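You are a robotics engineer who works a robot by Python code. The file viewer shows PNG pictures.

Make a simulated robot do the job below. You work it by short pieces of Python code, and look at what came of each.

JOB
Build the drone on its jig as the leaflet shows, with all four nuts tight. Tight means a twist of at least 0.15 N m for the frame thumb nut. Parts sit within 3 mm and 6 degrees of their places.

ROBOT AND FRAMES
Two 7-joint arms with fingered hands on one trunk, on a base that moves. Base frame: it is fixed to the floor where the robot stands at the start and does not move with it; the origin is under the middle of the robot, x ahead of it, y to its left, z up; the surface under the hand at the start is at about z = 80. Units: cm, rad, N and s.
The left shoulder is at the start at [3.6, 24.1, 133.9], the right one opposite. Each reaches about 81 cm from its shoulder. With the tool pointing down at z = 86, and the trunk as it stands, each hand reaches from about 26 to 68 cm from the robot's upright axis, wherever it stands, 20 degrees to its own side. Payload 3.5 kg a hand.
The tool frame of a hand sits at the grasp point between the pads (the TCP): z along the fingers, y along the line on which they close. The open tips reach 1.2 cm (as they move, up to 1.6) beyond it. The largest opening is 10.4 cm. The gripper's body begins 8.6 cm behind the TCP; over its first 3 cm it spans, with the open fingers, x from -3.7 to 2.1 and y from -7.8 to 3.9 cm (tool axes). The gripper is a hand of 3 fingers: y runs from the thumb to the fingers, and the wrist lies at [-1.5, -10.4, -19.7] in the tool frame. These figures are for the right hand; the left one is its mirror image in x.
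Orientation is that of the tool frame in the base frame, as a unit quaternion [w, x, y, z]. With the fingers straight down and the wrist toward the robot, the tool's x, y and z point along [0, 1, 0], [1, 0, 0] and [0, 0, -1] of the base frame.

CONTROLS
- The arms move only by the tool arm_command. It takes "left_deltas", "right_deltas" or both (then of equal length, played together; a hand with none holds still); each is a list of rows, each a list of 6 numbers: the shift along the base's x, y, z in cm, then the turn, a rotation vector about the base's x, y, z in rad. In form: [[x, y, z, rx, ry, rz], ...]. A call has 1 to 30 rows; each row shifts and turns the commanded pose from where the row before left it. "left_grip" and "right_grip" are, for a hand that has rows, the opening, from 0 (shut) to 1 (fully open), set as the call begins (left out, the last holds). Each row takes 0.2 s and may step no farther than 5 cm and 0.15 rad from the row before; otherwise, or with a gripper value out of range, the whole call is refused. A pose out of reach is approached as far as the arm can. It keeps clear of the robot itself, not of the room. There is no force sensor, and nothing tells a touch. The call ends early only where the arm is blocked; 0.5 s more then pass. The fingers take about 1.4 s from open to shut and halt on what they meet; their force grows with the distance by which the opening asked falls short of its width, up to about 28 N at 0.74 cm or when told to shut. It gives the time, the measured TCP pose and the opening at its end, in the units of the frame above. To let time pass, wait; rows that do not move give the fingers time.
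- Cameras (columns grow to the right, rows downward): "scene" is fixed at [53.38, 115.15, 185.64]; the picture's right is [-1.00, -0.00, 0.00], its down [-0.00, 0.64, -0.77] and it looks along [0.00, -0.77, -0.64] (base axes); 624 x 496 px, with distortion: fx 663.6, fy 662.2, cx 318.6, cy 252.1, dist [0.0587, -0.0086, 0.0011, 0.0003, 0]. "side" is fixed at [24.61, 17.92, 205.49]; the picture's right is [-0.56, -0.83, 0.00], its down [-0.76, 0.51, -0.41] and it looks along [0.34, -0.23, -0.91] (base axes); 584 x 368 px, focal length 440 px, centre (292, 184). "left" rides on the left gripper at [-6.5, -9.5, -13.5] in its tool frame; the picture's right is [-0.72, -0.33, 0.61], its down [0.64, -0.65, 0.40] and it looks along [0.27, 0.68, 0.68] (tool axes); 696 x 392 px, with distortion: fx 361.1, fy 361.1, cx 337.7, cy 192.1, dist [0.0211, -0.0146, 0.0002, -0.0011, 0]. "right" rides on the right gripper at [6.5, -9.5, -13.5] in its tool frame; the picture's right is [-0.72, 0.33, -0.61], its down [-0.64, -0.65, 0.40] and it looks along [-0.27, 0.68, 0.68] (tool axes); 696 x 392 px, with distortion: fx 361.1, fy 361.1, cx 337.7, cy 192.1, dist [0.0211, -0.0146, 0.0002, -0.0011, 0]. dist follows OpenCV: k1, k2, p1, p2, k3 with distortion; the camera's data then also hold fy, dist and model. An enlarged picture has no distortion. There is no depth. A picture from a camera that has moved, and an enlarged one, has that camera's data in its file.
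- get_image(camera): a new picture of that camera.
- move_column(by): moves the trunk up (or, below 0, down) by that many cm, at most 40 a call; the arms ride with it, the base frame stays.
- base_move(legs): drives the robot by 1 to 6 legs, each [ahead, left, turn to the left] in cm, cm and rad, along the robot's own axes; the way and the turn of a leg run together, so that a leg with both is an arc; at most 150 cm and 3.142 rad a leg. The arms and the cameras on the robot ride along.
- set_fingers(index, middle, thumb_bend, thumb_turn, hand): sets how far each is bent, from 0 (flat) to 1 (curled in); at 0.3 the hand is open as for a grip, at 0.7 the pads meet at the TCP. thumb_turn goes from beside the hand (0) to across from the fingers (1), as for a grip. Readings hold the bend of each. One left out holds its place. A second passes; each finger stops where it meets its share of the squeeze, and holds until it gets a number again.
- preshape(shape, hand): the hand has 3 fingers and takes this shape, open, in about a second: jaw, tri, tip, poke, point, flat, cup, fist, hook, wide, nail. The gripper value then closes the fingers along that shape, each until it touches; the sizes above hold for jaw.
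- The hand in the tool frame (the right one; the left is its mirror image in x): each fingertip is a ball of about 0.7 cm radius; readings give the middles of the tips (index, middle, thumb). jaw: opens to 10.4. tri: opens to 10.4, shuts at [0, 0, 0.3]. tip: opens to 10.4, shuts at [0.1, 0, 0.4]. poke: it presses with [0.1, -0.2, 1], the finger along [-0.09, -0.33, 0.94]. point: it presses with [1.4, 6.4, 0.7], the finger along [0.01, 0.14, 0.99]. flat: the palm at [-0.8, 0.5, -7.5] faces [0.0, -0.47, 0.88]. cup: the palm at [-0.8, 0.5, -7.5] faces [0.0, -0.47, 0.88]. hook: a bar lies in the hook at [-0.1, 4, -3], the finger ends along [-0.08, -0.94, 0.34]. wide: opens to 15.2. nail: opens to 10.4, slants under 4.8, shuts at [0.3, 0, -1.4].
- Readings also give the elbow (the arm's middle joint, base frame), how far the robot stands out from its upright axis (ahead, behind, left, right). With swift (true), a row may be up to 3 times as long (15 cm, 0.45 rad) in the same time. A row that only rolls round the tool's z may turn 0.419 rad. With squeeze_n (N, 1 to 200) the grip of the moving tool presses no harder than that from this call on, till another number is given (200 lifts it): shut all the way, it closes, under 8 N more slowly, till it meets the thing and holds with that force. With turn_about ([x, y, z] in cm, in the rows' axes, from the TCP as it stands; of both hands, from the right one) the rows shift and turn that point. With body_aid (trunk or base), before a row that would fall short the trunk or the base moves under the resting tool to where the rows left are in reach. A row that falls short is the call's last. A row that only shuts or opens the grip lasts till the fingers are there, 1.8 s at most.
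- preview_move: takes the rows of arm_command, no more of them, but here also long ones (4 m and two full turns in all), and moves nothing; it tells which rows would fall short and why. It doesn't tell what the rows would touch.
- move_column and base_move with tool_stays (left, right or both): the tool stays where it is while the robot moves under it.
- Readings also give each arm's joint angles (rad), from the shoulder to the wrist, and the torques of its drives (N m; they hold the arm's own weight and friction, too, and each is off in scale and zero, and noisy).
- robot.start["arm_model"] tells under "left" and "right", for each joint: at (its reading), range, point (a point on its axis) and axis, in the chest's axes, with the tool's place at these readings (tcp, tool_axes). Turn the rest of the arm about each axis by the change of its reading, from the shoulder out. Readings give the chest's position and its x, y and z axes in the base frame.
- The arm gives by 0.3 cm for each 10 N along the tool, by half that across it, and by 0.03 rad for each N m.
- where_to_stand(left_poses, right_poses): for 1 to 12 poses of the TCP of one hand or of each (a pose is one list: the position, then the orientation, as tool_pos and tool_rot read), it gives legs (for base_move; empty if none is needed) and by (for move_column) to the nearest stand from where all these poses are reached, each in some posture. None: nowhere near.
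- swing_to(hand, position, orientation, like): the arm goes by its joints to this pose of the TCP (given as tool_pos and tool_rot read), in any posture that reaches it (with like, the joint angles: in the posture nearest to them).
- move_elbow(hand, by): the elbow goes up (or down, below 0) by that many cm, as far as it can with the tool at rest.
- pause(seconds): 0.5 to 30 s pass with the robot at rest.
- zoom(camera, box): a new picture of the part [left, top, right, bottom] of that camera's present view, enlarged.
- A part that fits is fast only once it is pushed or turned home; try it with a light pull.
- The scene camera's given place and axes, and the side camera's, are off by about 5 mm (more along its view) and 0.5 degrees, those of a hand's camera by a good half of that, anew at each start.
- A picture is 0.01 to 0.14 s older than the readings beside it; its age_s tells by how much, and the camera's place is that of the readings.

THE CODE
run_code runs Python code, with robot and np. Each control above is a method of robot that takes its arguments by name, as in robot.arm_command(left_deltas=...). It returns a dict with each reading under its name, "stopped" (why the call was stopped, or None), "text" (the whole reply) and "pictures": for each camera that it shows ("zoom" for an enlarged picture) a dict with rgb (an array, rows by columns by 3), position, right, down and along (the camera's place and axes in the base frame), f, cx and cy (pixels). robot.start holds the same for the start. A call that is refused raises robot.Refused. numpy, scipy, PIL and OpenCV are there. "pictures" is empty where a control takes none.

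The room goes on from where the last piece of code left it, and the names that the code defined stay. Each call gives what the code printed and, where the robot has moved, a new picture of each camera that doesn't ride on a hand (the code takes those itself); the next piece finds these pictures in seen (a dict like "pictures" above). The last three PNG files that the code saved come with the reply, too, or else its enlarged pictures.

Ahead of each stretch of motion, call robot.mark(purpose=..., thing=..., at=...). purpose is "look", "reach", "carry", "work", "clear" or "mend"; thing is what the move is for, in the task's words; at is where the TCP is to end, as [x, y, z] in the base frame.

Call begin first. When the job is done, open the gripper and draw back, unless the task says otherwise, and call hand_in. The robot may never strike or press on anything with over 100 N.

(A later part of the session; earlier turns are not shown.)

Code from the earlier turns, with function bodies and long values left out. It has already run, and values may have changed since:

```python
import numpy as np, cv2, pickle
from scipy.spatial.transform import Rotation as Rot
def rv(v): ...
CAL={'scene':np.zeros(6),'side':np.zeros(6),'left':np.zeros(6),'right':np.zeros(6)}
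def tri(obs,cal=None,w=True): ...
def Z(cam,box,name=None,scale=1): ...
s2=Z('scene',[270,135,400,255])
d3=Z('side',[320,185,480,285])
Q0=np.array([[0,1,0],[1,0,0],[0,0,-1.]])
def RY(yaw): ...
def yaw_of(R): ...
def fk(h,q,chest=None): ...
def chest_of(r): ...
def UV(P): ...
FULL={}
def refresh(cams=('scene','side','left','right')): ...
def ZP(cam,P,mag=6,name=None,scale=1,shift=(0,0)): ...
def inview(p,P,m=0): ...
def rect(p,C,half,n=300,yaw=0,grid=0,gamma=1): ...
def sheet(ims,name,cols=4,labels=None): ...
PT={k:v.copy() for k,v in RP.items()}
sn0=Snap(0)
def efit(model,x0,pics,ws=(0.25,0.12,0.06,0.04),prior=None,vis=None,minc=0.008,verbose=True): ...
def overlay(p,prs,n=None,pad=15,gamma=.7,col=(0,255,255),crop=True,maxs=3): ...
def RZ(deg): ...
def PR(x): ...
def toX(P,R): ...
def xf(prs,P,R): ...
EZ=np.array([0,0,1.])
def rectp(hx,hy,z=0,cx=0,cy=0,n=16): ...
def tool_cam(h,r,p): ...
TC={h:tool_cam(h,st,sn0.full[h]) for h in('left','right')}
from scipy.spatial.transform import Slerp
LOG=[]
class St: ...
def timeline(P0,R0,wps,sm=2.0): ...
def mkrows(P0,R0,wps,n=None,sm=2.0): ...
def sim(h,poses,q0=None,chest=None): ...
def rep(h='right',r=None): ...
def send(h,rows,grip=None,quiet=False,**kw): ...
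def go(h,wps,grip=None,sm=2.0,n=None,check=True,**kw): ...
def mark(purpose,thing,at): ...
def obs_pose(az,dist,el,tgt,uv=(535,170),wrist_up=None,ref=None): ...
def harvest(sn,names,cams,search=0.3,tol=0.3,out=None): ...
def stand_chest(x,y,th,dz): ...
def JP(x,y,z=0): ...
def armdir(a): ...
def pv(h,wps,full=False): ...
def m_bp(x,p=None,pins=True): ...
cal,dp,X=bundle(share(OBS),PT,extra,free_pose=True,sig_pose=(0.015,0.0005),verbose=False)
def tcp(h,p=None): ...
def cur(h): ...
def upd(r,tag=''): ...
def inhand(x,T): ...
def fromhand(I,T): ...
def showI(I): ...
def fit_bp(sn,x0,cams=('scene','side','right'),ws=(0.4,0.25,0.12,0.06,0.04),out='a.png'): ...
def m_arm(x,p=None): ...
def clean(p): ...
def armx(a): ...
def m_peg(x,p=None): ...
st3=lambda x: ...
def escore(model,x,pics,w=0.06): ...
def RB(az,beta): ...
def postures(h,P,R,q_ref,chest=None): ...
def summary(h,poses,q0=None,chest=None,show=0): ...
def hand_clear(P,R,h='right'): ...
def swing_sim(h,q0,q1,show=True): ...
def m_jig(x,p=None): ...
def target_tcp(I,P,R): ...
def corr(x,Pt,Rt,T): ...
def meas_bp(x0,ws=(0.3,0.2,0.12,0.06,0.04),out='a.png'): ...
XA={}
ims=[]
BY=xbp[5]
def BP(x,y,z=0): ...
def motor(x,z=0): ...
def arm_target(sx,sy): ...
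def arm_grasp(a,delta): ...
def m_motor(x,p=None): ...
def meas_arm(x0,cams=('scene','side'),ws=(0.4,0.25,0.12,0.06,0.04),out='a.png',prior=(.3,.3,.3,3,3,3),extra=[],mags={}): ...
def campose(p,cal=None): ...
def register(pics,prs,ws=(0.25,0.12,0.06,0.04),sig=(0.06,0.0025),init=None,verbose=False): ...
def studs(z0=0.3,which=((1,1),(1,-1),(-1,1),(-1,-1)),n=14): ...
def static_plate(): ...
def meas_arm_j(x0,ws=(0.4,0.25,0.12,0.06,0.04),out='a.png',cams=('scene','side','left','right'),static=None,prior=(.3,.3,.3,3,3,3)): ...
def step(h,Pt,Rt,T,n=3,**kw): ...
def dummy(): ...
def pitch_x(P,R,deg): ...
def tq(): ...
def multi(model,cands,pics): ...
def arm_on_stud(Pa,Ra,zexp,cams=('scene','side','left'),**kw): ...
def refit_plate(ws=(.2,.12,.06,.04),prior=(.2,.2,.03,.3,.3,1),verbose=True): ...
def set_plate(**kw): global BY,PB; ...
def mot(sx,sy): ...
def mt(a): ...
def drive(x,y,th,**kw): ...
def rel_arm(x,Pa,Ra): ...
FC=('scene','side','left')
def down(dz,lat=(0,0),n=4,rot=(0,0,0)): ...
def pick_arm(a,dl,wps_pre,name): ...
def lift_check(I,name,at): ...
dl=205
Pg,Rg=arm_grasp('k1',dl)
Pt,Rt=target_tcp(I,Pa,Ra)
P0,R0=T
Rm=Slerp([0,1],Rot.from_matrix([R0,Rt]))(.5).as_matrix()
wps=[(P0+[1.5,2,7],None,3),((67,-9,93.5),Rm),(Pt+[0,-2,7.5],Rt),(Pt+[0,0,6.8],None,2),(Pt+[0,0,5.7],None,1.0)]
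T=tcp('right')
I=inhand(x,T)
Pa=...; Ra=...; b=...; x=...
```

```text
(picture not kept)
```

```python
down(1.1,(-0.03,0),n=5)
x=arm_on_stud(Pa,Ra,0.0,out=None); b,r_=rel_arm(x,Pa,Ra)
assert b[2]<0.15
P0,R0=cur('right'); mark('clear','black arm',P0+[0,0,6])
rows,_=mkrows(P0,R0,[(P0+[0,0,2.5],None,1.5),(P0+[-1,-2,7],None,2.5)])
send('right',[[0]*6]*3+rows,grip=0.45)
set_plate(); Pa,Ra=arm_target(1,1)
x=meas_arm_j(toX(Pa,Ra),ws=(.25,.12,.06,.04),cams=FC,out=None); rel_arm(x,Pa,Ra); print('motor off (jig)',motor(x)-JP(15/2**.5,15/2**.5)); dummy()
Pa,Ra=arm_target(-1,1); P0,R0=cur('right')
def mid(Ra_,Rb_,t=.5): return Slerp([0,1],Rot.from_matrix([Ra_,Rb_]))(t).as_matrix()
for dl in (40,135,150):
    Pg,Rg=arm_grasp('k2',dl)
    wps=[((55,-8,93),mid(R0,Rg)),(Pg+[2,1,8],Rg),(Pg+[0,0,3.5],None,2.5)]
    Pt,Rt=target_tcp(inhand(XA['k2'],(Pg,Rg)),Pa,Ra)
    allw=wps+[(Pg,None),(Pg+[0,0,6],None),(Pg+[5,3,10],None),((53,-3,93),mid(Rg,Rt)),(Pt+[0,-2,7.5],Rt),(Pt+[0,0,6.5],Rt),(Pt,None)]
    print(yaw_of(Rg),yaw_of(Rt)); summary('right',mkrows(P0,R0,allw)[1]); ok=pv('right',allw)
```

```text
r t=137.0 [69.27 17.3  85.7 ] tilt/yaw [ 1.06  0.91 61.29] w 2.26 q [ 1.14  0.28 -0.82  0.91  1.   -1.   -0.29] elb [ 45. -12. 106.] clr 20 
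reg left [-0.029 -0.066 -0.052 -0.     0.    -0.001] 291 / 413
fit [60.35  10.068 84.383  0.186  0.395 36.97 ] sd [0.006 0.005 0.006 0.184 0.127 0.072] ['scene 152/198', 'side 160/206', 'left 115/206', 'left 97/206']
along,across,height [ 0.019 -0.059  0.024] roll,pitch,yaw [0.385 0.206 0.404]
hole bottom off [ 0.044 -0.033] height 0.02 roll,pitch,yaw [0.38 0.21 0.4 ]
r t=140.2 [68.3  15.23 92.64] tilt/yaw [ 0.98  1.05 61.29] w 4.81 q [ 1.18  0.41 -0.82  1.17  1.02 -1.17 -0.14] elb [ 47. -16. 107.] clr 21 
plate [-0.05 -0.01  0.01 -0.01 -0.1  -0.09]
reg left [-0.028 -0.053 -0.016 -0.     0.001 -0.001] 307 / 411
fit [60.306 10.091 84.38   0.124  0.289 38.022] sd [0.005 0.005 0.006 0.196 0.136 0.064] ['scene 171/198', 'side 173/206', 'left 119/206', 'left 94/206']
hole bottom off [ 0.009 -0.01 ] height 0.03 roll,pitch,yaw [0.27 0.16 1.47]
motor off (jig) [-0.203  0.19   1.206]
120.03666246105335 -13.446018850090915
minElbZ 106 roomElb 12.7 roomWr 18.6 chest 15.7 jm [0.  0.  1.5 0.3 0.3 0.8 0.9] err 0.978 maxstep 0.32 end [-1.11  2.53  0.41  1.76  2.48  0.07  0.63] [ 48. -22. 126.]
every row is in reach
-144.96333753894666 81.5539811499091
minElbZ 107 roomElb 14.5 roomWr 18.6 chest 24.3 jm [1.6 0.8 1.2 0.3 0.9 0.  0.5] err 0.000 maxstep 0.41 end [ 1.21  0.52 -1.4   1.72  1.   -0.92  0.22] [ 47. -18. 107.]
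every row is in reach
-129.9633375389466 96.5539811499091
minElbZ 107 roomElb 15.2 roomWr 18.6 chest 25.2 jm [1.5 0.8 1.  0.2 0.8 0.  0.3] err 0.000 maxstep 0.40 end [ 1.39  0.51 -1.61  1.61  1.39 -0.75 -0.18] [ 48. -17. 111.]
every row is in reach
at 140 s; pictures: scene, side, z.png
```

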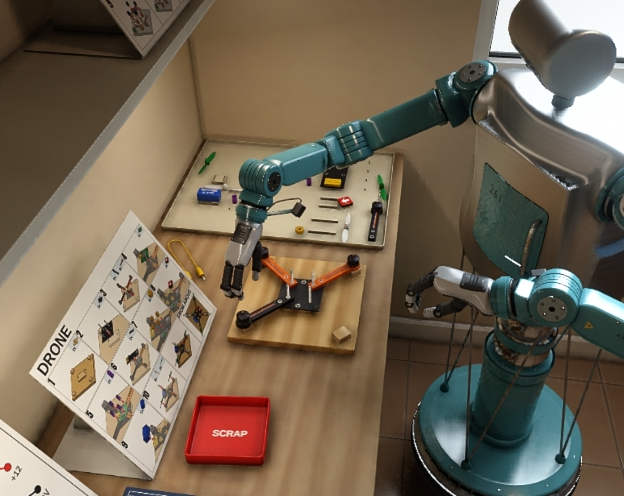

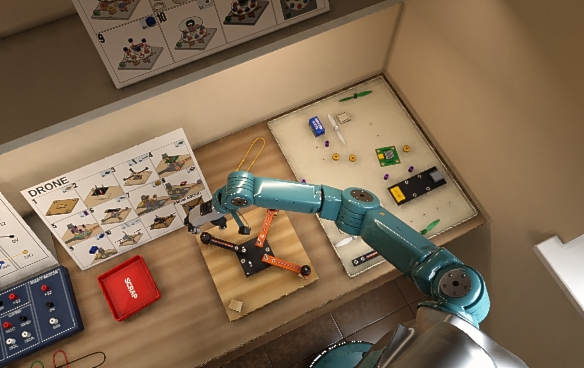

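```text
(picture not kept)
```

```python
refresh(); C=np.array([38,-28,81.2])
p1=ZP('scene',C,6); p2=[p for p in sn0.pics['side'] if inview(p,C,60)][0]
ims=[rect(p,[38,-28,z],7,345,yaw=-8,grid=1) for z in (81.3,81.8) for p in (p1,p2)]
sheet(ims,'a.png',4,['scene 81.3','side 81.3','scene 81.8','side 81.8']); print(UV(np.array([38,-28,0])),UV(motor(XA['k2'])))
```

```text
Traceback (most recent call last):
  File "code85", line 3, in <module>
    p1=ZP('scene',C,6); p2=[p for p in sn0.pics['side'] if inview(p,C,60)][0]
                           ~~~~~~~~~~~~~~~~~~~~~~~~~~~~~~~~~~~~~~~~~~~~~~~^^^
IndexError: list index out of range
at 140 s; pictures: 849_zoom.png
```

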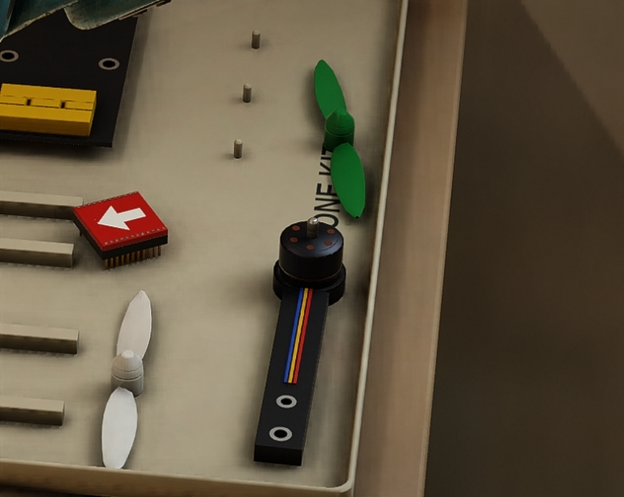

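```python
p2=d3
ims=[rect(p,[38,-28,z],7,345,yaw=-8,grid=1) for z in (81.1,81.6) for p in (p1,p2)]
sheet(ims,'a.png',4,['scene 81.1','side 81.1','scene 81.6','side 81.6']); print(UV(np.array([38,-28,0])),UV(motor(XA['k2'])))
P,e=tri([(s2,(1022/2,912/2)),(d3,(222/2,672/2))]); print(P,e,UV(P))
```

```text
[ 41.527 -22.439] [ 41.509 -20.774]
[ 37.725 -10.92   81.634] [0.002 0.004] [38.878 -5.563]
at 140 s; pictures: a.png
```

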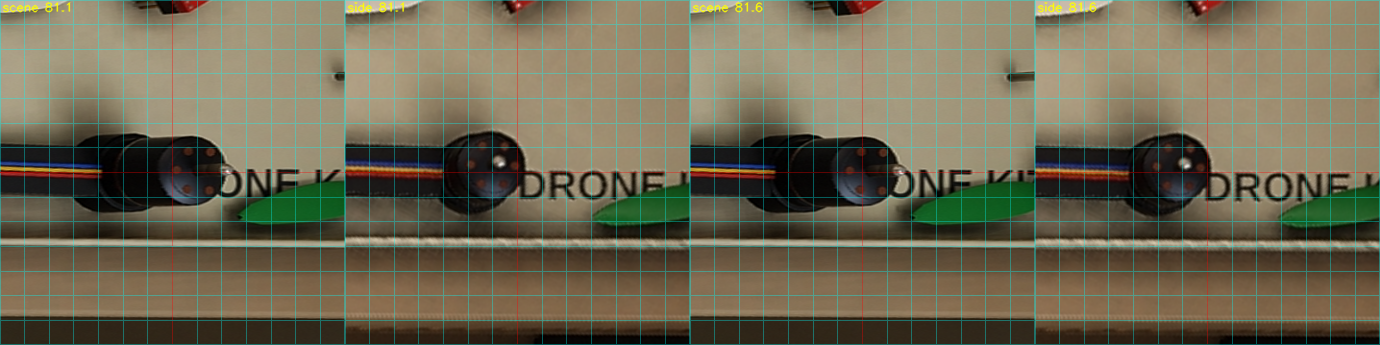

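```python
dl=163; Pg,Rg=arm_grasp('k2',dl)
wps=[((57,-6,93),RY(150)),(Pg+[2,1,8],Rg),(Pg+[0,0,3.5],None,2.5)]
Pt,Rt=target_tcp(inhand(XA['k2'],(Pg,Rg)),Pa,Ra)
allw=wps+[(Pg,None),(Pg+[0,0,6],None),(Pg+[5,3,10],None),((51,-3,93),mid(Rg,Rt)),(Pt+[0,-2,7.5],Rt),(Pt+[0,0,6.5],Rt),(Pt,None)]
print(yaw_of(Rg),yaw_of(Rt),len(mkrows(P0,R0,wps)[0])); summary('right',mkrows(P0,R0,allw)[1],show=4); ok=pv('right',allw); dummy()
```

```text
-116.9633375389466 109.55398114990912 29
minElbZ 107 roomElb 15.7 roomWr 18.8 chest 22.8 jm [1.3 0.8 0.7 0.1 0.7 0.  0.2] err 0.000 maxstep 0.43 end [ 1.52  0.46 -1.79  1.49  1.81 -0.7  -0.63] [ 49. -16. 114.]
[[ 67.8  14.6  92.6   1.2   0.4  -0.8   1.2   1.   -1.2  -0.2  46.6 -16.4 107.2   0. ]
 [ 64.4   8.1  92.7   1.1   0.6  -0.7   1.3   1.4  -1.3  -0.7  46.2 -21.3 107.1   0. ]
 [ 60.7   1.1  92.9   1.1   0.7  -0.7   1.3   1.6  -1.6  -1.2  45.9 -24.4 107.7   0. ]
 [ 57.   -5.8  92.9   1.1   0.8  -0.8   1.4   1.7  -1.9  -1.7  45.3 -27.2 108.3   0. ]
 [ 51.9 -12.   92.2   1.2   1.   -1.1   1.6   1.9  -1.9  -2.   44.2 -32.1 111.5   0. ]
 [ 46.6 -18.1  91.5   1.2   1.2  -1.3   1.9   1.8  -2.   -2.4  42.  -36.4 114.2   0. ]
 [ 41.4 -24.2  90.6   1.2   1.4  -1.4   2.3   1.5  -2.   -2.7  38.  -40.8 116.5   0. ]
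 [ 38.5 -26.3  85.    1.1   1.4  -1.6   2.4   1.3  -1.8  -2.8  36.8 -41.6 115.6   0. ]
 [ 44.5 -20.5  92.6   1.6   1.2  -1.8   2.2   1.7  -2.   -2.7  41.8 -37.4 118.3   0. ]
 [ 47.8 -11.6  92.8   1.6   1.   -1.7   1.8   2.   -1.8  -2.3  46.  -31.2 117.8   0. ]
 [ 50.8  -2.6  93.    1.6   0.8  -1.6   1.5   2.1  -1.6  -1.9  47.9 -26.2 117.2   0. ]
 [ 49.8   6.6  93.1   1.6   0.7  -1.6   1.6   2.1  -1.3  -1.4  48.6 -23.6 116.8   0. ]
 [ 48.7  15.9  93.2   1.6   0.6  -1.7   1.6   1.9  -0.9  -0.7  49.2 -19.9 117.8   0. ]
 [ 48.5  19.9  85.7   1.5   0.5  -1.8   1.5   1.8  -0.7  -0.6  48.8 -15.6 114.2   0. ]]
every row is in reach
at 140 s; pictures: scene, side, z.png
```

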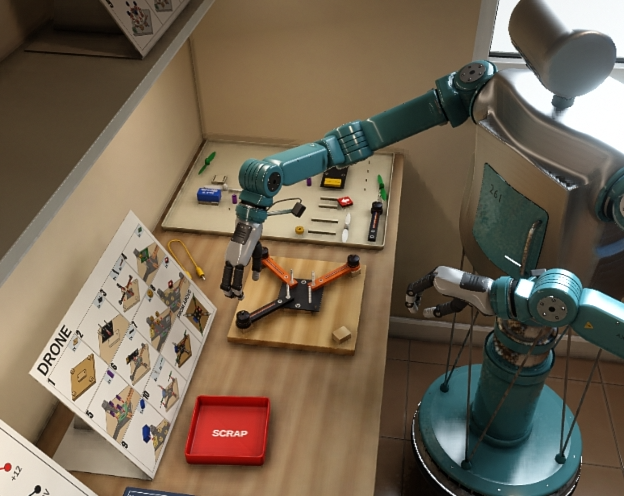

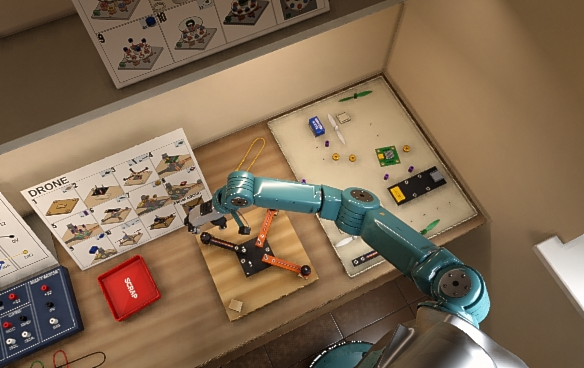

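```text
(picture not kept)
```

```python
I=pick_arm('k2',dl,wps[:2],'black arm')
I,T=lift_check(I,'black arm',Pt)
```

```text
r t=146.3 [ 38.49 -26.16  86.29] tilt/yaw [  -0.08    0.14 -116.82] w 4.81 q [ 1.07  1.44 -1.51  2.39  1.31 -1.87 -2.78] elb [ 36. -42. 116.] clr 16 
fit [ 38.147 -26.395  81.164   0.      0.      0.   ] sd [0.007 0.006 0.    0.    0.    0.   ] ['right 47/62']
hand-cam minus world [-0.067 -0.047  0.   ] tcp err [ 0.034 -0.014  3.748]
r t=147.8 [ 38.56 -26.06  82.55] tilt/yaw [   0.08   -0.14 -117.18] w 4.81 q [ 1.    1.38 -1.56  2.31  1.21 -1.78 -2.78] elb [ 37. -41. 115.] clr 16 
r t=150.2 [ 38.55 -26.09  82.59] tilt/yaw [  -0.05   -0.22 -117.18] w 2.2 q [ 1.    1.38 -1.56  2.31  1.21 -1.78 -2.78] elb [ 37. -41. 114.] clr 17 
[[0.6, 1.45, 0.45], [-1.07, 1.77, 0.39], [-0.01, -1.97, 0.31]]
r t=151.9 [ 38.43 -26.13  85.47] tilt/yaw [  -0.05   -0.22 -117.18] w 2.1 q [ 1.04  1.43 -1.51  2.38  1.28 -1.85 -2.78] elb [ 37. -42. 116.] clr 16 
[[0.6, 1.45, 0.45], [-1.07, 1.77, 0.39], [-0.01, -1.97, 0.31]]
fit [ 40.016 -14.562  83.743  -2.145  -2.809 -98.934] sd [0.006 0.01  0.013 0.113 0.369 0.07 ] ['scene 179/206', 'side 112/206']
[-0.178  0.    -0.396 -2.094 -2.742  0.988]
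at 152 s; pictures: scene, side, a.png
```

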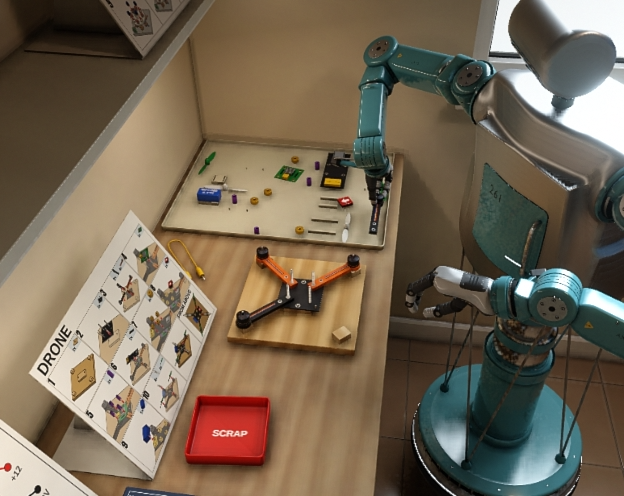

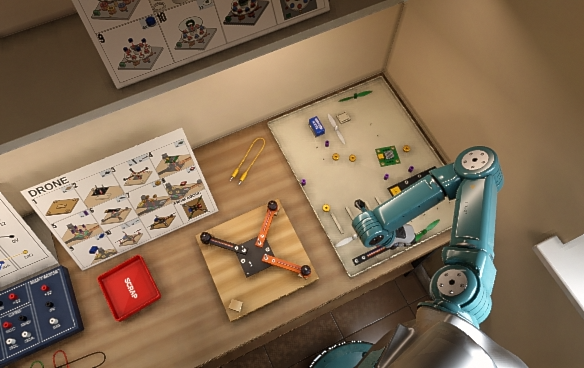

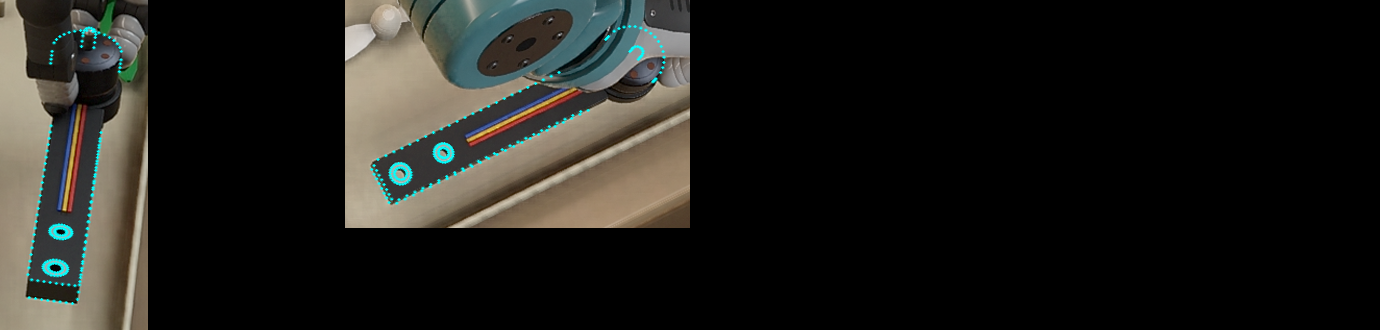

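```python
Pt,Rt=target_tcp(I,Pa,Ra); P0,R0=T
wps=[(P0+[4,3,7],None,3),((51,-3,93.3),mid(R0,Rt)),(Pt+[0,-2,7.5],Rt),(Pt+[0,0,6.8],None,2),(Pt+[0,0,5.7],None,1.0)]
summary('right',mkrows(P0,R0,wps)[1])
go('right',wps); print(St.r['right_fingertips'])
T=tcp('right'); x=meas_arm_j(fromhand(I,T),cams=FC,ws=(.6,.4,.25,.12,.06,.04)); b,r_=rel_arm(x,Pa,Ra); I=inhand(x,T)
```

```text
minElbZ 116 roomElb 16.0 roomWr 19.9 chest 22.8 jm [1.3 0.9 0.8 0.1 0.8 0.  0.2] err 0.000 maxstep 0.41 end [ 1.61  0.52 -1.72  1.65  1.67 -0.78 -0.43] [ 49. -17. 117.]
r t=157.5 [48.17 19.98 91.27] tilt/yaw [  0.19  -3.34 108.3 ] w 2.01 q [ 1.48  0.52 -1.55  1.65  1.56 -0.89 -0.42] elb [ 49. -17. 114.] clr 28 
[[0.6, 1.45, 0.45], [-1.08, 1.76, 0.28], [-0.01, -1.89, 0.34]]
reg left [-0.048 -0.168 -0.    -0.002  0.001  0.   ] 241 / 382
fit [ 55.556  10.546  90.102   0.342  -1.652 126.718] sd [0.005 0.006 0.005 0.134 0.179 0.044] ['scene 137/198', 'side 35/198', 'left 94/198', 'left 47/198']
hole bottom off [ 0.037 -0.256] height 5.75 roll,pitch,yaw [-1.53  0.71  0.16]
at 157 s; pictures: scene, side, a.png
```

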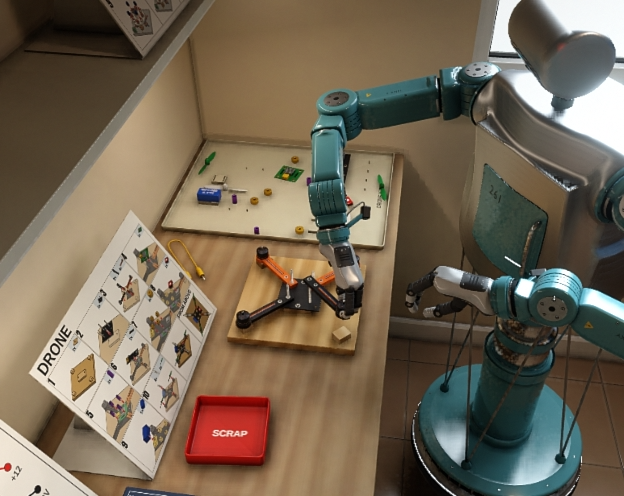

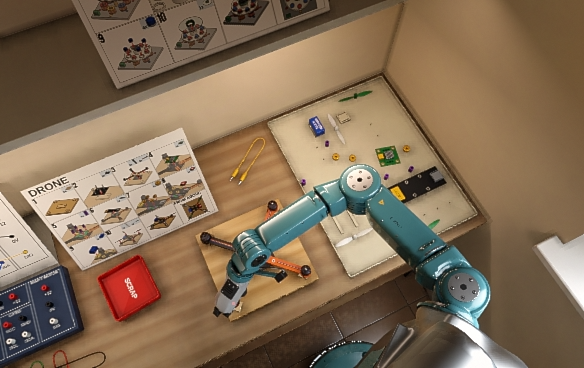

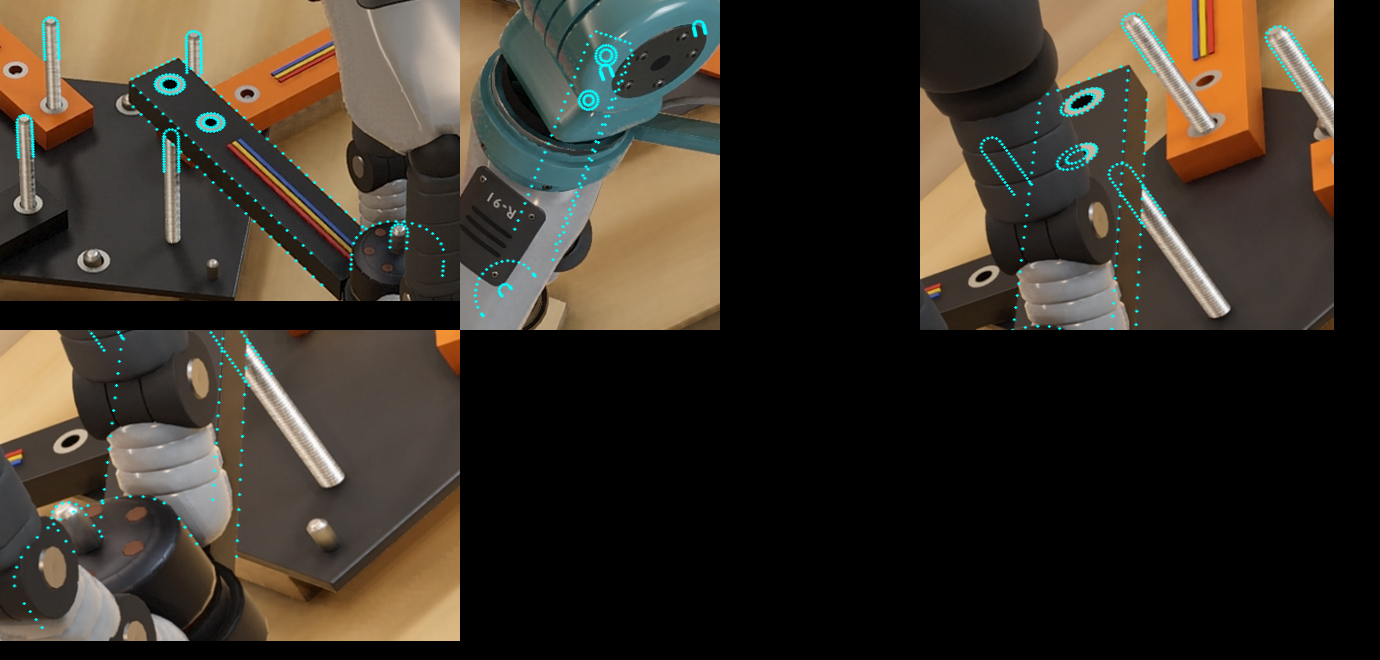

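```python
SL=('scene','left')
Pt,Rt=corr(x,Pa+[0,0,5.1],Ra,T); step('right',Pt,Rt,T)
x=meas_arm_j(toX(Pa+[0,0,5.1],Ra),ws=(.3,.2,.12,.06,.04),cams=SL,out=None); b,r_=rel_arm(x,Pa,Ra); dummy()
down(b[2]-4.2,-b[:2]*.7)
x=arm_on_stud(Pa,Ra,4.2,cams=SL); b,r_=rel_arm(x,Pa,Ra)
```

```text
r t=158.4 [48.28 19.99 90.82] tilt/yaw [ -0.37  -2.03 108.08] w 2.01 q [ 1.48  0.5  -1.54  1.61  1.59 -0.9  -0.44] elb [ 49. -17. 113.] clr 27 
reg left [-0.098 -0.213  0.067 -0.003  0.003  0.001] 233 / 393
fit [ 55.608  10.722  89.563   0.214  -0.417 126.627] sd [0.006 0.006 0.005 0.132 0.188 0.045] ['scene 151/198', 'left 96/198', 'left 53/198']
hole bottom off [ 0.07  -0.083] height 5.21 roll,pitch,yaw [-0.46  0.08  0.07]
r t=159.5 [48.17 20.18 89.89] tilt/yaw [ -0.37  -2.03 108.19] w 2.01 q [ 1.46  0.5  -1.55  1.6   1.58 -0.88 -0.45] elb [ 49. -17. 113.] clr 27 
reg left [-0.083 -0.197  0.07  -0.002  0.002  0.001] 223 / 382
fit [ 55.527  10.781  88.557   0.394  -0.816 126.569] sd [0.006 0.006 0.005 0.123 0.168 0.043] ['scene 146/198', 'left 98/198', 'left 48/198']
along,across,height [-0.011  0.03   4.203] roll,pitch,yaw [-0.89   0.17   0.015]
hole bottom off [-0.005 -0.02 ] height 4.20 roll,pitch,yaw [-0.89  0.17  0.01]
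at 160 s; pictures: scene, side, z.png, a.png
```

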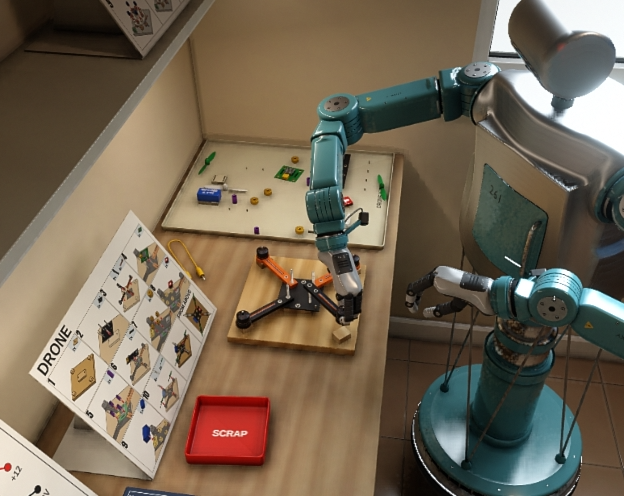

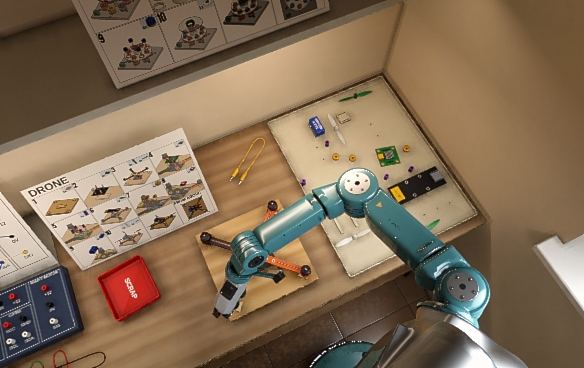

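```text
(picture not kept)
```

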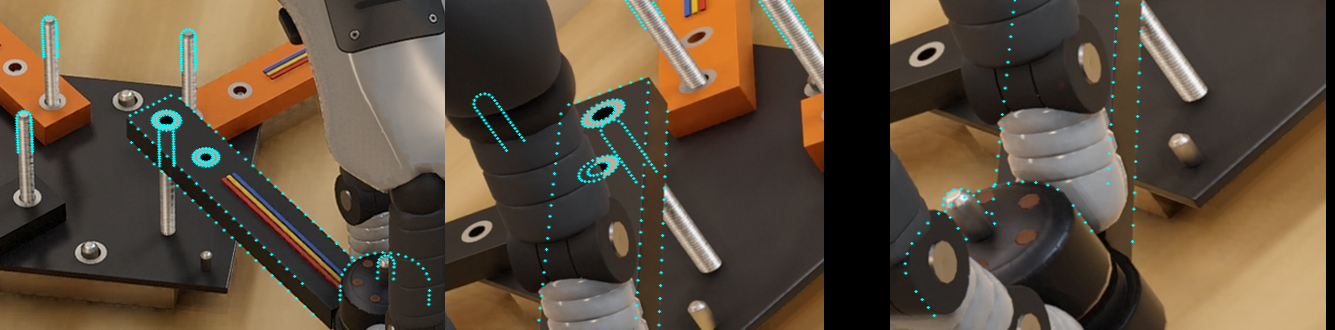

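```python
down(3.1,n=7)
x=arm_on_stud(Pa,Ra,1.1,cams=SL,out=None); b,r_=rel_arm(x,Pa,Ra); e=motor(x)-JP(-15/2**.5,15/2**.5); print('motor off (jig)',e)
assert b[2]<1.5
down(b[2]+0.08,-e[:2]*.6,n=5)
x=arm_on_stud(Pa,Ra,0.0,cams=SL); b,r_=rel_arm(x,Pa,Ra); e=motor(x)-JP(-15/2**.5,15/2**.5); print('motor off (jig)',e)
```

```text
r t=161.2 [48.12 20.28 86.83] tilt/yaw [ -0.37  -2.03 108.19] w 2.01 q [ 1.4   0.48 -1.56  1.56  1.55 -0.84 -0.48] elb [ 48. -16. 111.] clr 25 
reg left [-0.168 -0.16  -0.023 -0.     0.003  0.003] 141 / 255
fit [ 55.524  10.921  85.602  -0.022  -1.207 126.663] sd [0.006 0.006 0.006 0.145 0.193 0.05 ] ['scene 149/198', 'left 73/198', 'left 41/198']
along,across,height [ 0.103 -0.05   1.248] roll,pitch,yaw [-0.957  0.737  0.109]
hole bottom off [-0.002  0.112] height 1.25 roll,pitch,yaw [-0.96  0.74  0.11]
motor off (jig) [-0.06   0.097  2.309]
r t=162.7 [47.99 20.04 85.65] tilt/yaw [ -0.26  -2.01 108.08] w 2.09 q [ 1.38  0.48 -1.58  1.54  1.55 -0.82 -0.5 ] elb [ 48. -16. 111.] clr 25 
reg left [-0.181 -0.149  0.018  0.     0.003  0.003] 147 / 246
fit [ 55.539  10.838  84.441   0.196  -0.541 126.787] sd [0.006 0.006 0.006 0.131 0.172 0.047] ['scene 146/198', 'left 74/198', 'left 46/198']
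along,across,height [ 0.027 -0.013  0.087] roll,pitch,yaw [-0.551  0.165  0.233]
hole bottom off [0.003 0.033] height 0.09 roll,pitch,yaw [-0.55  0.17  0.23]
motor off (jig) [-0.067 -0.001  1.263]
at 163 s; pictures: scene, side, a.png
```

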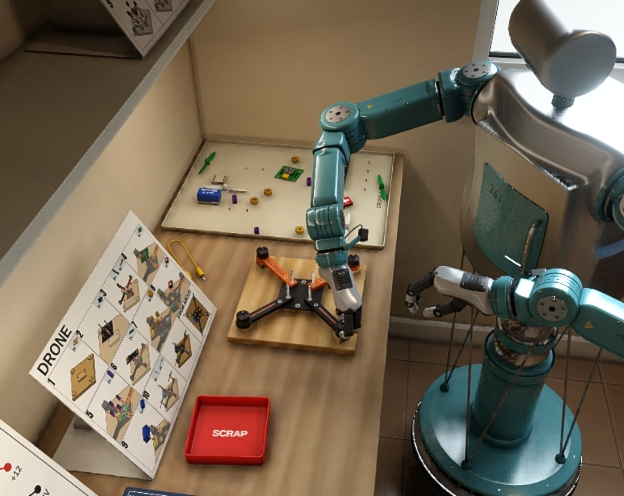

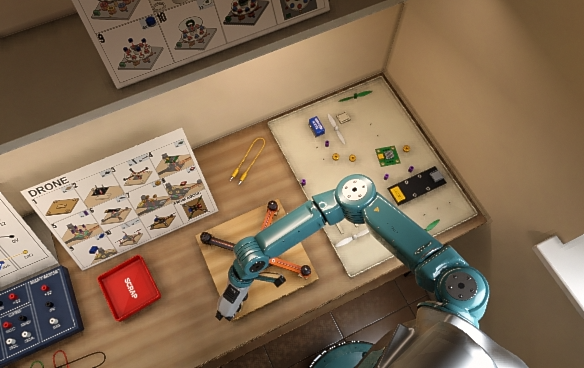

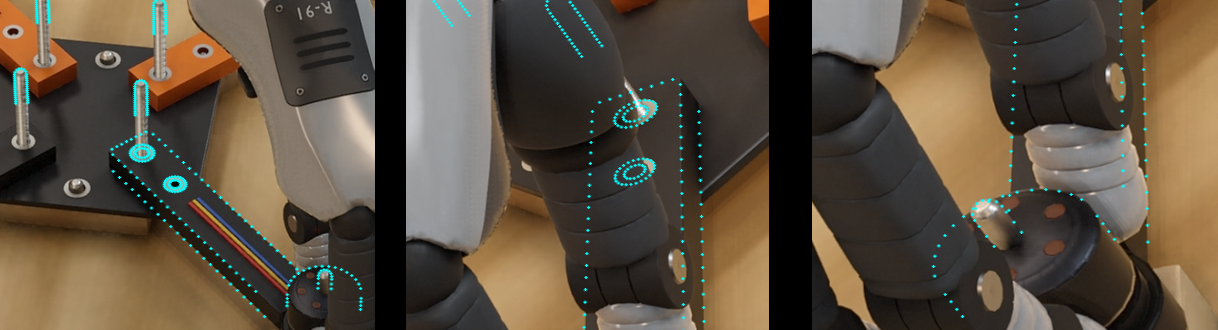

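```python
P0,R0=cur('right'); mark('clear','black arm',P0+[0,0,6])
rows,_=mkrows(P0,R0,[(P0+[0,0,2.5],None,1.5),(P0+[1,-2,7.5],None,2.5)])
send('right',[[0]*6]*3+rows,grip=0.45,squeeze_n=4)
def m_esc(x,p=None,sink=True):
    P,R=PR(x); d=x[6:] if len(x)>6 else ED; hb,sx,sy,sz,scy,cx,cy0,cy1,cz=d
    o=rectp(hb,hb,-0.02)
    for a in(1,-1):
        for b in(1,-1): o+=[('circ',(a*2.4,b*2.4,0),EZ,.495,16),('circ',(a*2.4,b*2.4,0),EZ,.3,12)]
    if sink: o+=rectp(sx,sy,sz,0,scy,10)+rectp(cx,(cy1-cy0)/2,cz,0,(cy1+cy0)/2,6)
    return xf(o,P,R)
E0=np.mean([PT['e%d'%i] for i in(1,2,3,4)],0); d=PT['e3']+PT['e4']-PT['e1']-PT['e2']; ey=np.degrees(np.arctan2(d[1],d[0]))-90
refresh(); pr0=[p for p in sn0.pics['right'] if inview(p,E0,80)]
pics=[ZP('scene',E0),ZP('side',E0)]+pr0[:1]
if pr0: pics[2]['dcal']=dp[('right',0)]
xe=efit(m_esc,list(E0)+[0,0,ey,3.2,1.15,1.15,1.0,0,.7,1.8,3.2,.9],pics,ws=(.4,.25,.12,.06,.04),prior=[.1,.1,.05,0,0,1,.2,.2,.2,.4,.3,.2,.3,.3,.3])
sheet([overlay(p,m_esc(xe),(460,400)) for p in pics],'a.png',3)
```

```text
r t=166.1 [49.13 18.21 93.16] tilt/yaw [ -0.1   -1.53 108.19] w 4.78 q [ 1.51  0.57 -1.52  1.65  1.65 -0.94 -0.47] elb [ 49. -19. 115.] clr 29 
fit [ 61.978 -44.673  80.487   0.      0.    -22.243   3.298   1.303   1.111   0.87   -0.104   0.796   1.703   3.283   0.835] sd [0.004 0.004 0.006 0.    0.    0.049 0.003 0.006 0.007 0.008 0.007 0.008 0.01  0.01  0.011] ['scene 196/240', 'side 198/240', 'right 238/240']
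at 166 s; pictures: scene, side, a.png
```

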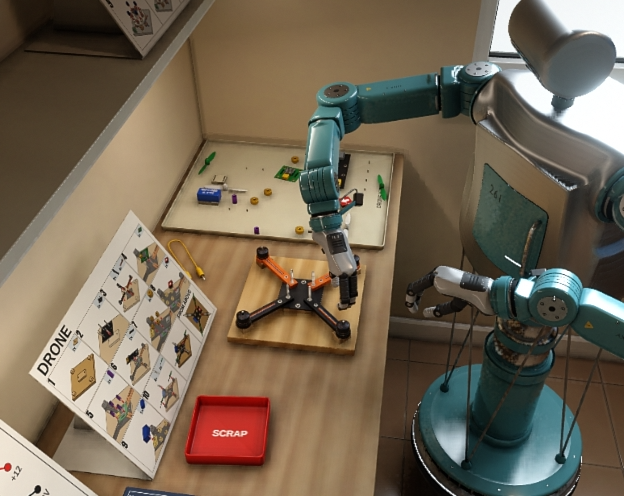

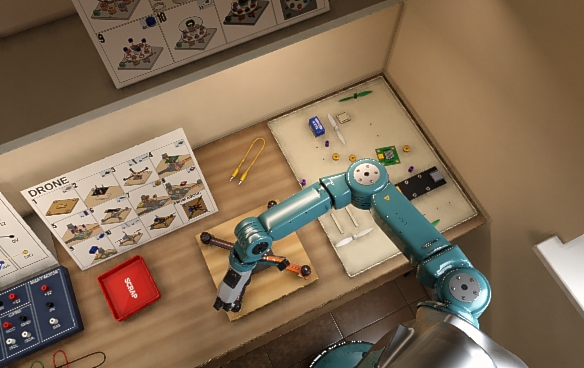

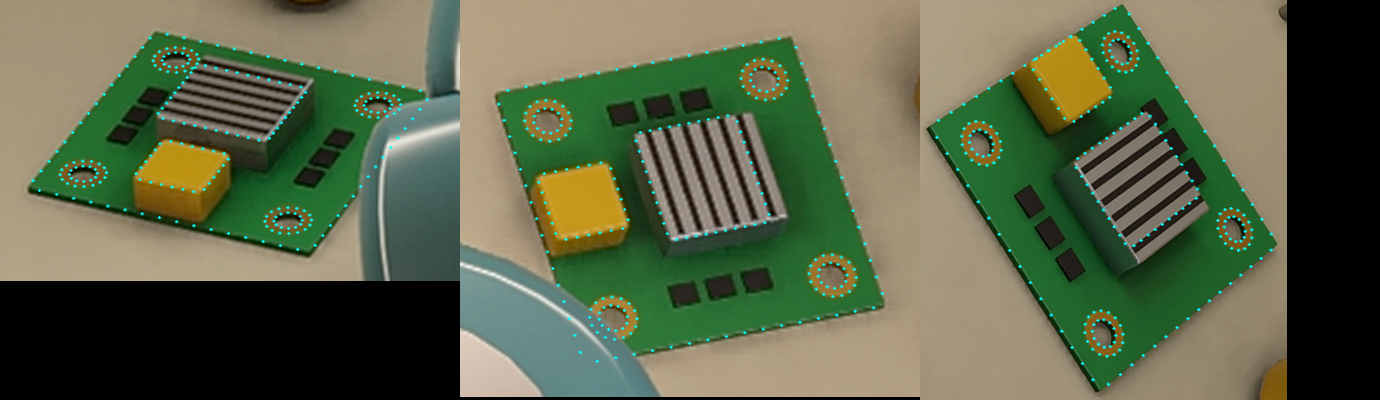

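```python
ED=[3.3,1.3,1.3,.87,-.3,.8,1.7,3.29,.84]; xe=xe[:6].copy()
Pe,Re=PR(xe); Rg=Re@Q0; Pg=Pe+Re@[0,0.10,0]; Pg[2]=Pe[2]+1.15
P0,R0=cur('right'); wps=[((58,-14,93),mid(R0,Rg)),(Pg+[0,3,8],Rg),(Pg+[0,0,2.5],None,2.5)]
Pa,Ra=BP(0,0,0.9+0.19),RZ(BY); Pt,Rt=target_tcp(inhand(xe,(Pg,Rg)),Pa,Ra)
allw=wps+[(Pg,None),(Pg+[0,0,10],None),(Pt+[0,-2,7],Rt),(Pt,None)]
summary('right',mkrows(P0,R0,allw)[1]); assert pv('right',allw)
mark('reach','green board',Pg); go('right',wps,grip=0.38,check=False); print(St.r['right_fingertips'])
refresh(); T=tcp('right'); a=ZP('right',Pe+[0,0,.5],2.5)
xm=efit(m_esc,xe,[a],ws=(.3,.15,.08,.04),prior=[.3,.3,0,0,0,1]); print('hand-cam minus world',xm-xe,'tcp err',T[0]-Pg)
tw=T[0]+np.array(St.r['right_fingertips'])@T[1].T; prs=[('dome',t,[0,0,-1],.7,24,3.0) for t in tw]
b=ZP('scene',T[0]+[0,0,-1],6); c=ZP('side',T[0],6)
sheet([overlay(a,m_esc(xm)+prs,(460,400),crop=False),overlay(b,prs,(460,400),pad=40,maxs=4),overlay(c,prs,(460,400),pad=40)],'a.png',3)
```

```text
minElbZ 111 roomElb 9.5 roomWr 17.6 chest 23.4 jm [1.5 0.7 0.7 0.3 1.2 0.3 1.1] err 0.000 maxstep 0.14 end [ 1.4   0.57 -1.66  1.8   0.64 -1.59  1.91] [ 48. -19. 111.]
every row is in reach
r t=171.0 [ 62.06 -44.37  83.96] tilt/yaw [  0.16   0.38 -22.43] w 4.11 q [ 1.28  1.75 -1.77  1.64  0.83 -0.57  1.29] elb [ 29. -46. 120.] clr 11 
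[[0.62, 2.73, 0.43], [-1.15, 2.69, 0.33], [0.06, -2.73, 0.35]]
fit [ 61.837 -44.54   80.487   0.      0.    -22.165] sd [0.003 0.004 0.    0.    0.    0.065] ['right 181/240']
hand-cam minus world [-0.14   0.134  0.     0.     0.     0.078] tcp err [-0.089  0.428  2.29 ]
at 171 s; pictures: scene, side, a.png
```

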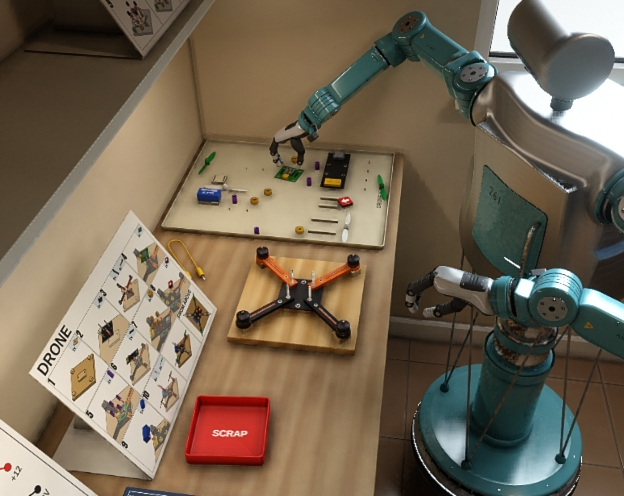

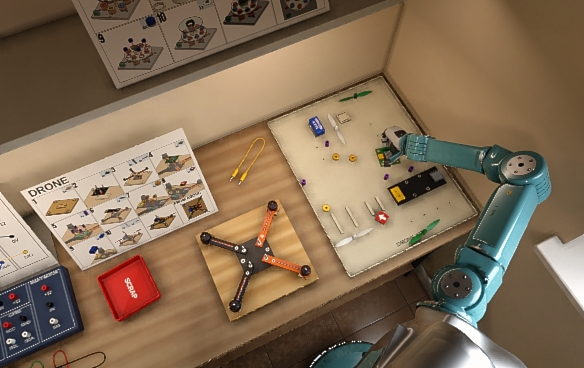

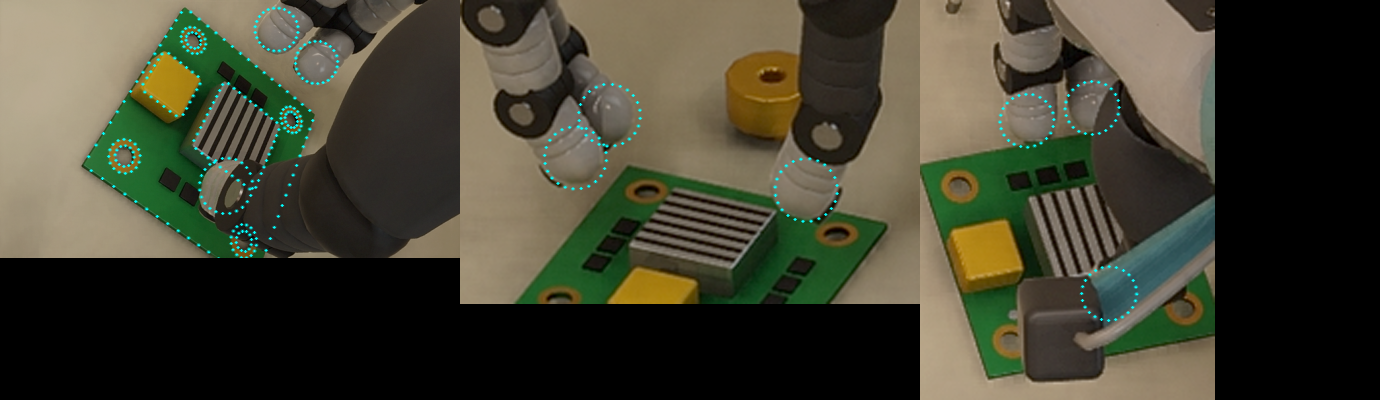

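```python
def tcp_reg(p):
    h=p['cam']; Rc,c=campose(p); k=CAL[h]; Rn=Rc@rv(-k[3:]); cn=c-Rn@k[:3]; R=Rn@TC[h][0].T; return cn-R@TC[h][1],R
register([a],m_esc(xe),ws=(.4,.25,.12,.06,.04),verbose=True); Tr=tcp_reg(a); print(Tr[0]-T[0],Tr[0]-St.r['right_tool_pos'])
def go_from(T,wps,grip=None,sm=2.0,**kw): return send('right',mkrows(T[0],T[1],wps,None,sm)[0],grip,**kw)
go_from(Tr,[(Pg+[0,0,.6],Rg,1.0),(Pg+[0,0,-.03],Rg,.5)])
refresh(); a=ZP('right',Pe+[0,0,.5],2.5); register([a],m_esc(xe),ws=(.4,.25,.12,.06,.04)); Tr=tcp_reg(a); print('tcp err',Re.T@(Tr[0]-Pg),St.r['right_fingertips'])
r=send('right',[[0]*6]*8,grip=0,squeeze_n=9); print(r['right_fingertips'])
refresh(); a=ZP('right',Pe+[0,0,.5],2.5); b=ZP('scene',Pe+[0,0,1],6); T=tcp('right')
x=efit(m_esc,xe,[b],ws=(.3,.15,.08,.04),prior=[.3,.3,0,0,0,3]); print(x-xe)
register([a],m_esc(x),ws=(.4,.25,.12,.06,.04)); Tr=tcp_reg(a); I=inhand(x,Tr); print(showI(I))
sheet([overlay(a,m_esc(x),(690,400),crop=False),overlay(b,m_esc(x),(690,400),pad=40,maxs=4)],'a.png',2)
```

```text
reg right [ 0.103 -0.035  0.18   0.001  0.001  0.002] 182 / 211
[ 0.147 -0.159 -0.038] [ 0.014  0.058 -0.071]
r t=172.4 [ 61.99 -44.67  81.81] tilt/yaw [  0.13  -0.19 -22.43] w 4.11 q [ 1.26  1.7  -1.83  1.59  0.74 -0.51  1.4 ] elb [ 31. -45. 119.] clr 11 
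tcp err [ 0.07  -0.02   0.114] [[0.62, 2.73, 0.43], [-1.15, 2.69, 0.33], [0.06, -2.73, 0.35]]
r t=174.2 [ 62.07 -44.51  81.77] tilt/yaw [  0.13  -0.19 -22.43] w 2.03 q [ 1.26  1.7  -1.83  1.59  0.74 -0.51  1.4 ] elb [ 31. -45. 119.] clr 11 
[[0.62, 1.65, 0.5], [-1.09, 1.73, 0.4], [0.04, -2.0, 0.31]]
fit [ 61.966 -44.668  80.487   0.      0.    -22.346] sd [0.008 0.009 0.    0.    0.    0.167] ['scene 175/240']
[-0.012  0.005  0.     0.     0.    -0.103]
[-0.134 -0.126  1.302 -0.354  0.289 -0.005]
at 174 s; pictures: scene, side, a.png
```

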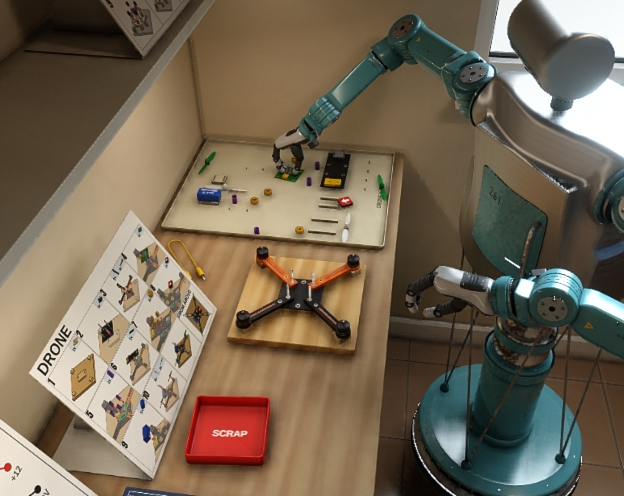

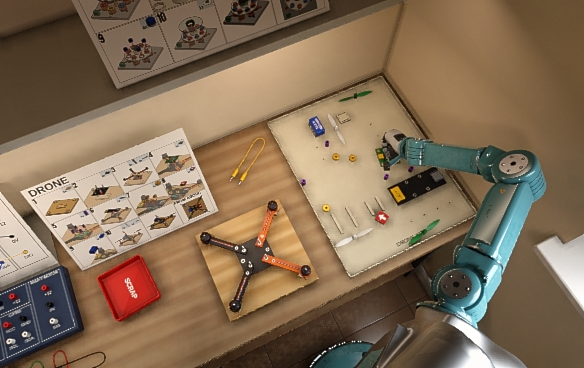

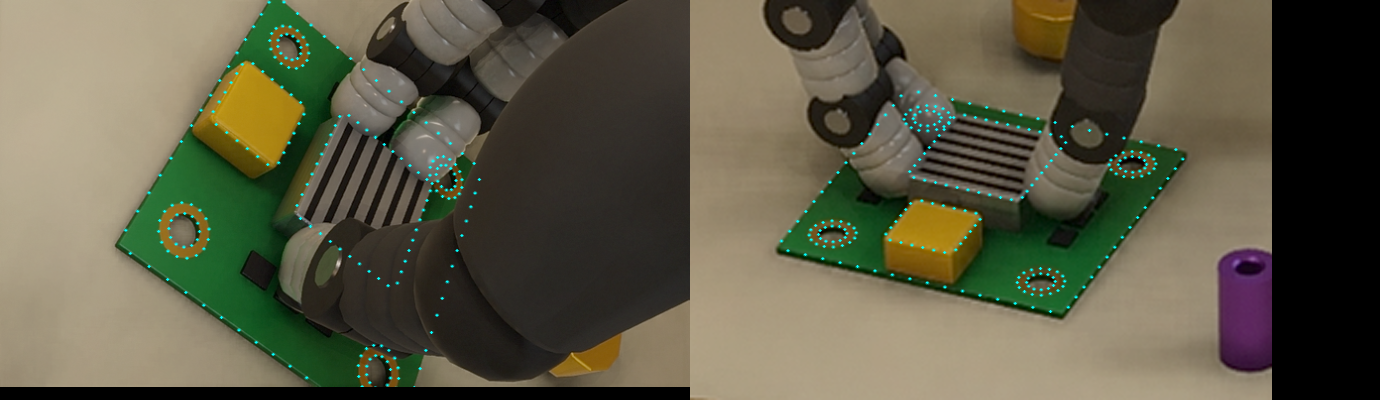

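```python
for t,r in LOG[-3:]: print(r['time_s'],r['right_joint torques'])
q=tq(); p_,R_,pts,axs=fk('right',q,chest_of(St.r)); Jz=np.cross(axs,p_-pts)[:,2]/100; print(Jz)
Z('scene',[272,160,308,188],'a.png',1.3);
```

```text
171.0 [3.37, 4.93, 4.8, -0.88, -0.31, 0.24, 0.14]
172.4 [2.81, 4.66, 3.84, -1.27, -0.18, 0.2, 0.05]
174.2 [2.36, 5.43, 3.49, -0.61, 0.13, -0.03, -0.06]
[ 0.276  0.185  0.325 -0.071 -0.041  0.031  0.009]
at 174 s; pictures: a.png
```

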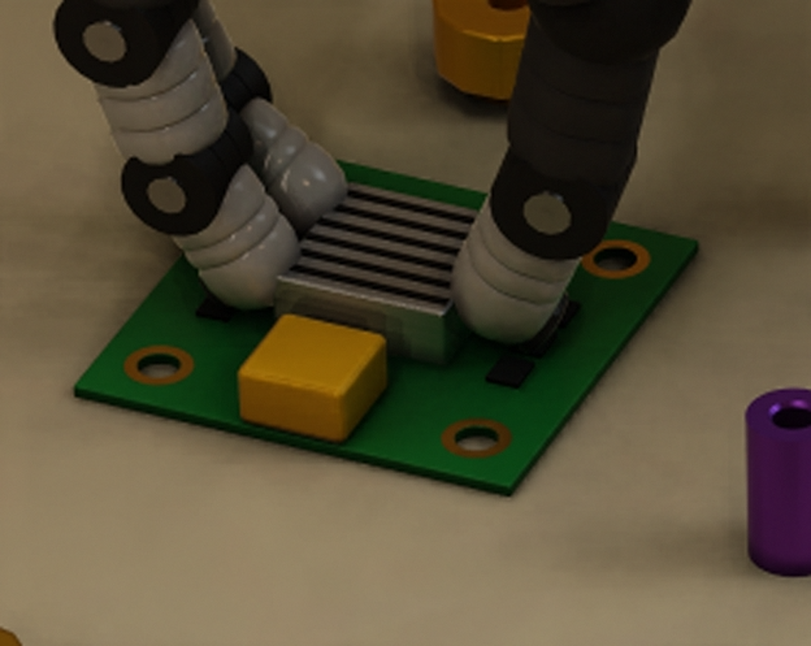

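```python
mark('carry','green board',Pt)
r=send('right',[[0,0,z,0,0,0] for z in (.15,.35,.5,.5,.35,.15)]); print(r['right_fingertips'])
def inhand_fit(model,I,P_off=(0,0,.5),mag=2.5,ws=(.4,.25,.12,.06,.04),prior=(.3,.3,.3,4,4,3)):
    refresh(('right',)); T=tcp('right',FULL['right']); x0=fromhand(I,T); a=ZP('right',x0[:3]+P_off,mag)
    x=efit(model,x0,[a],ws=ws,prior=list(prior)); return inhand(x,T),x,a,T
I2,x,a,T=inhand_fit(m_esc,I); print(showI(I2)); refresh(); b=ZP('scene',x[:3],6)
sheet([overlay(a,m_esc(x),(690,400),crop=False),overlay(b,m_esc(x),(690,400),pad=40,maxs=4)],'a.png',2)
```

```text
r t=175.7 [ 62.24 -44.58  83.75] tilt/yaw [  0.16  -0.03 -22.43] w 1.97 q [ 1.26  1.74 -1.77  1.63  0.81 -0.55  1.31] elb [ 30. -46. 120.] clr 11 
[[0.62, 1.65, 0.5], [-1.09, 1.73, 0.4], [0.04, -2.0, 0.31]]
fit [ 61.94  -44.549  82.242  -0.893  -0.694 -22.637] sd [0.011 0.014 0.022 0.177 0.152 0.088] ['right 166/240']
[-0.139 -0.145  1.355 -0.683 -0.768 -0.403]
at 176 s; pictures: scene, side, a.png
```

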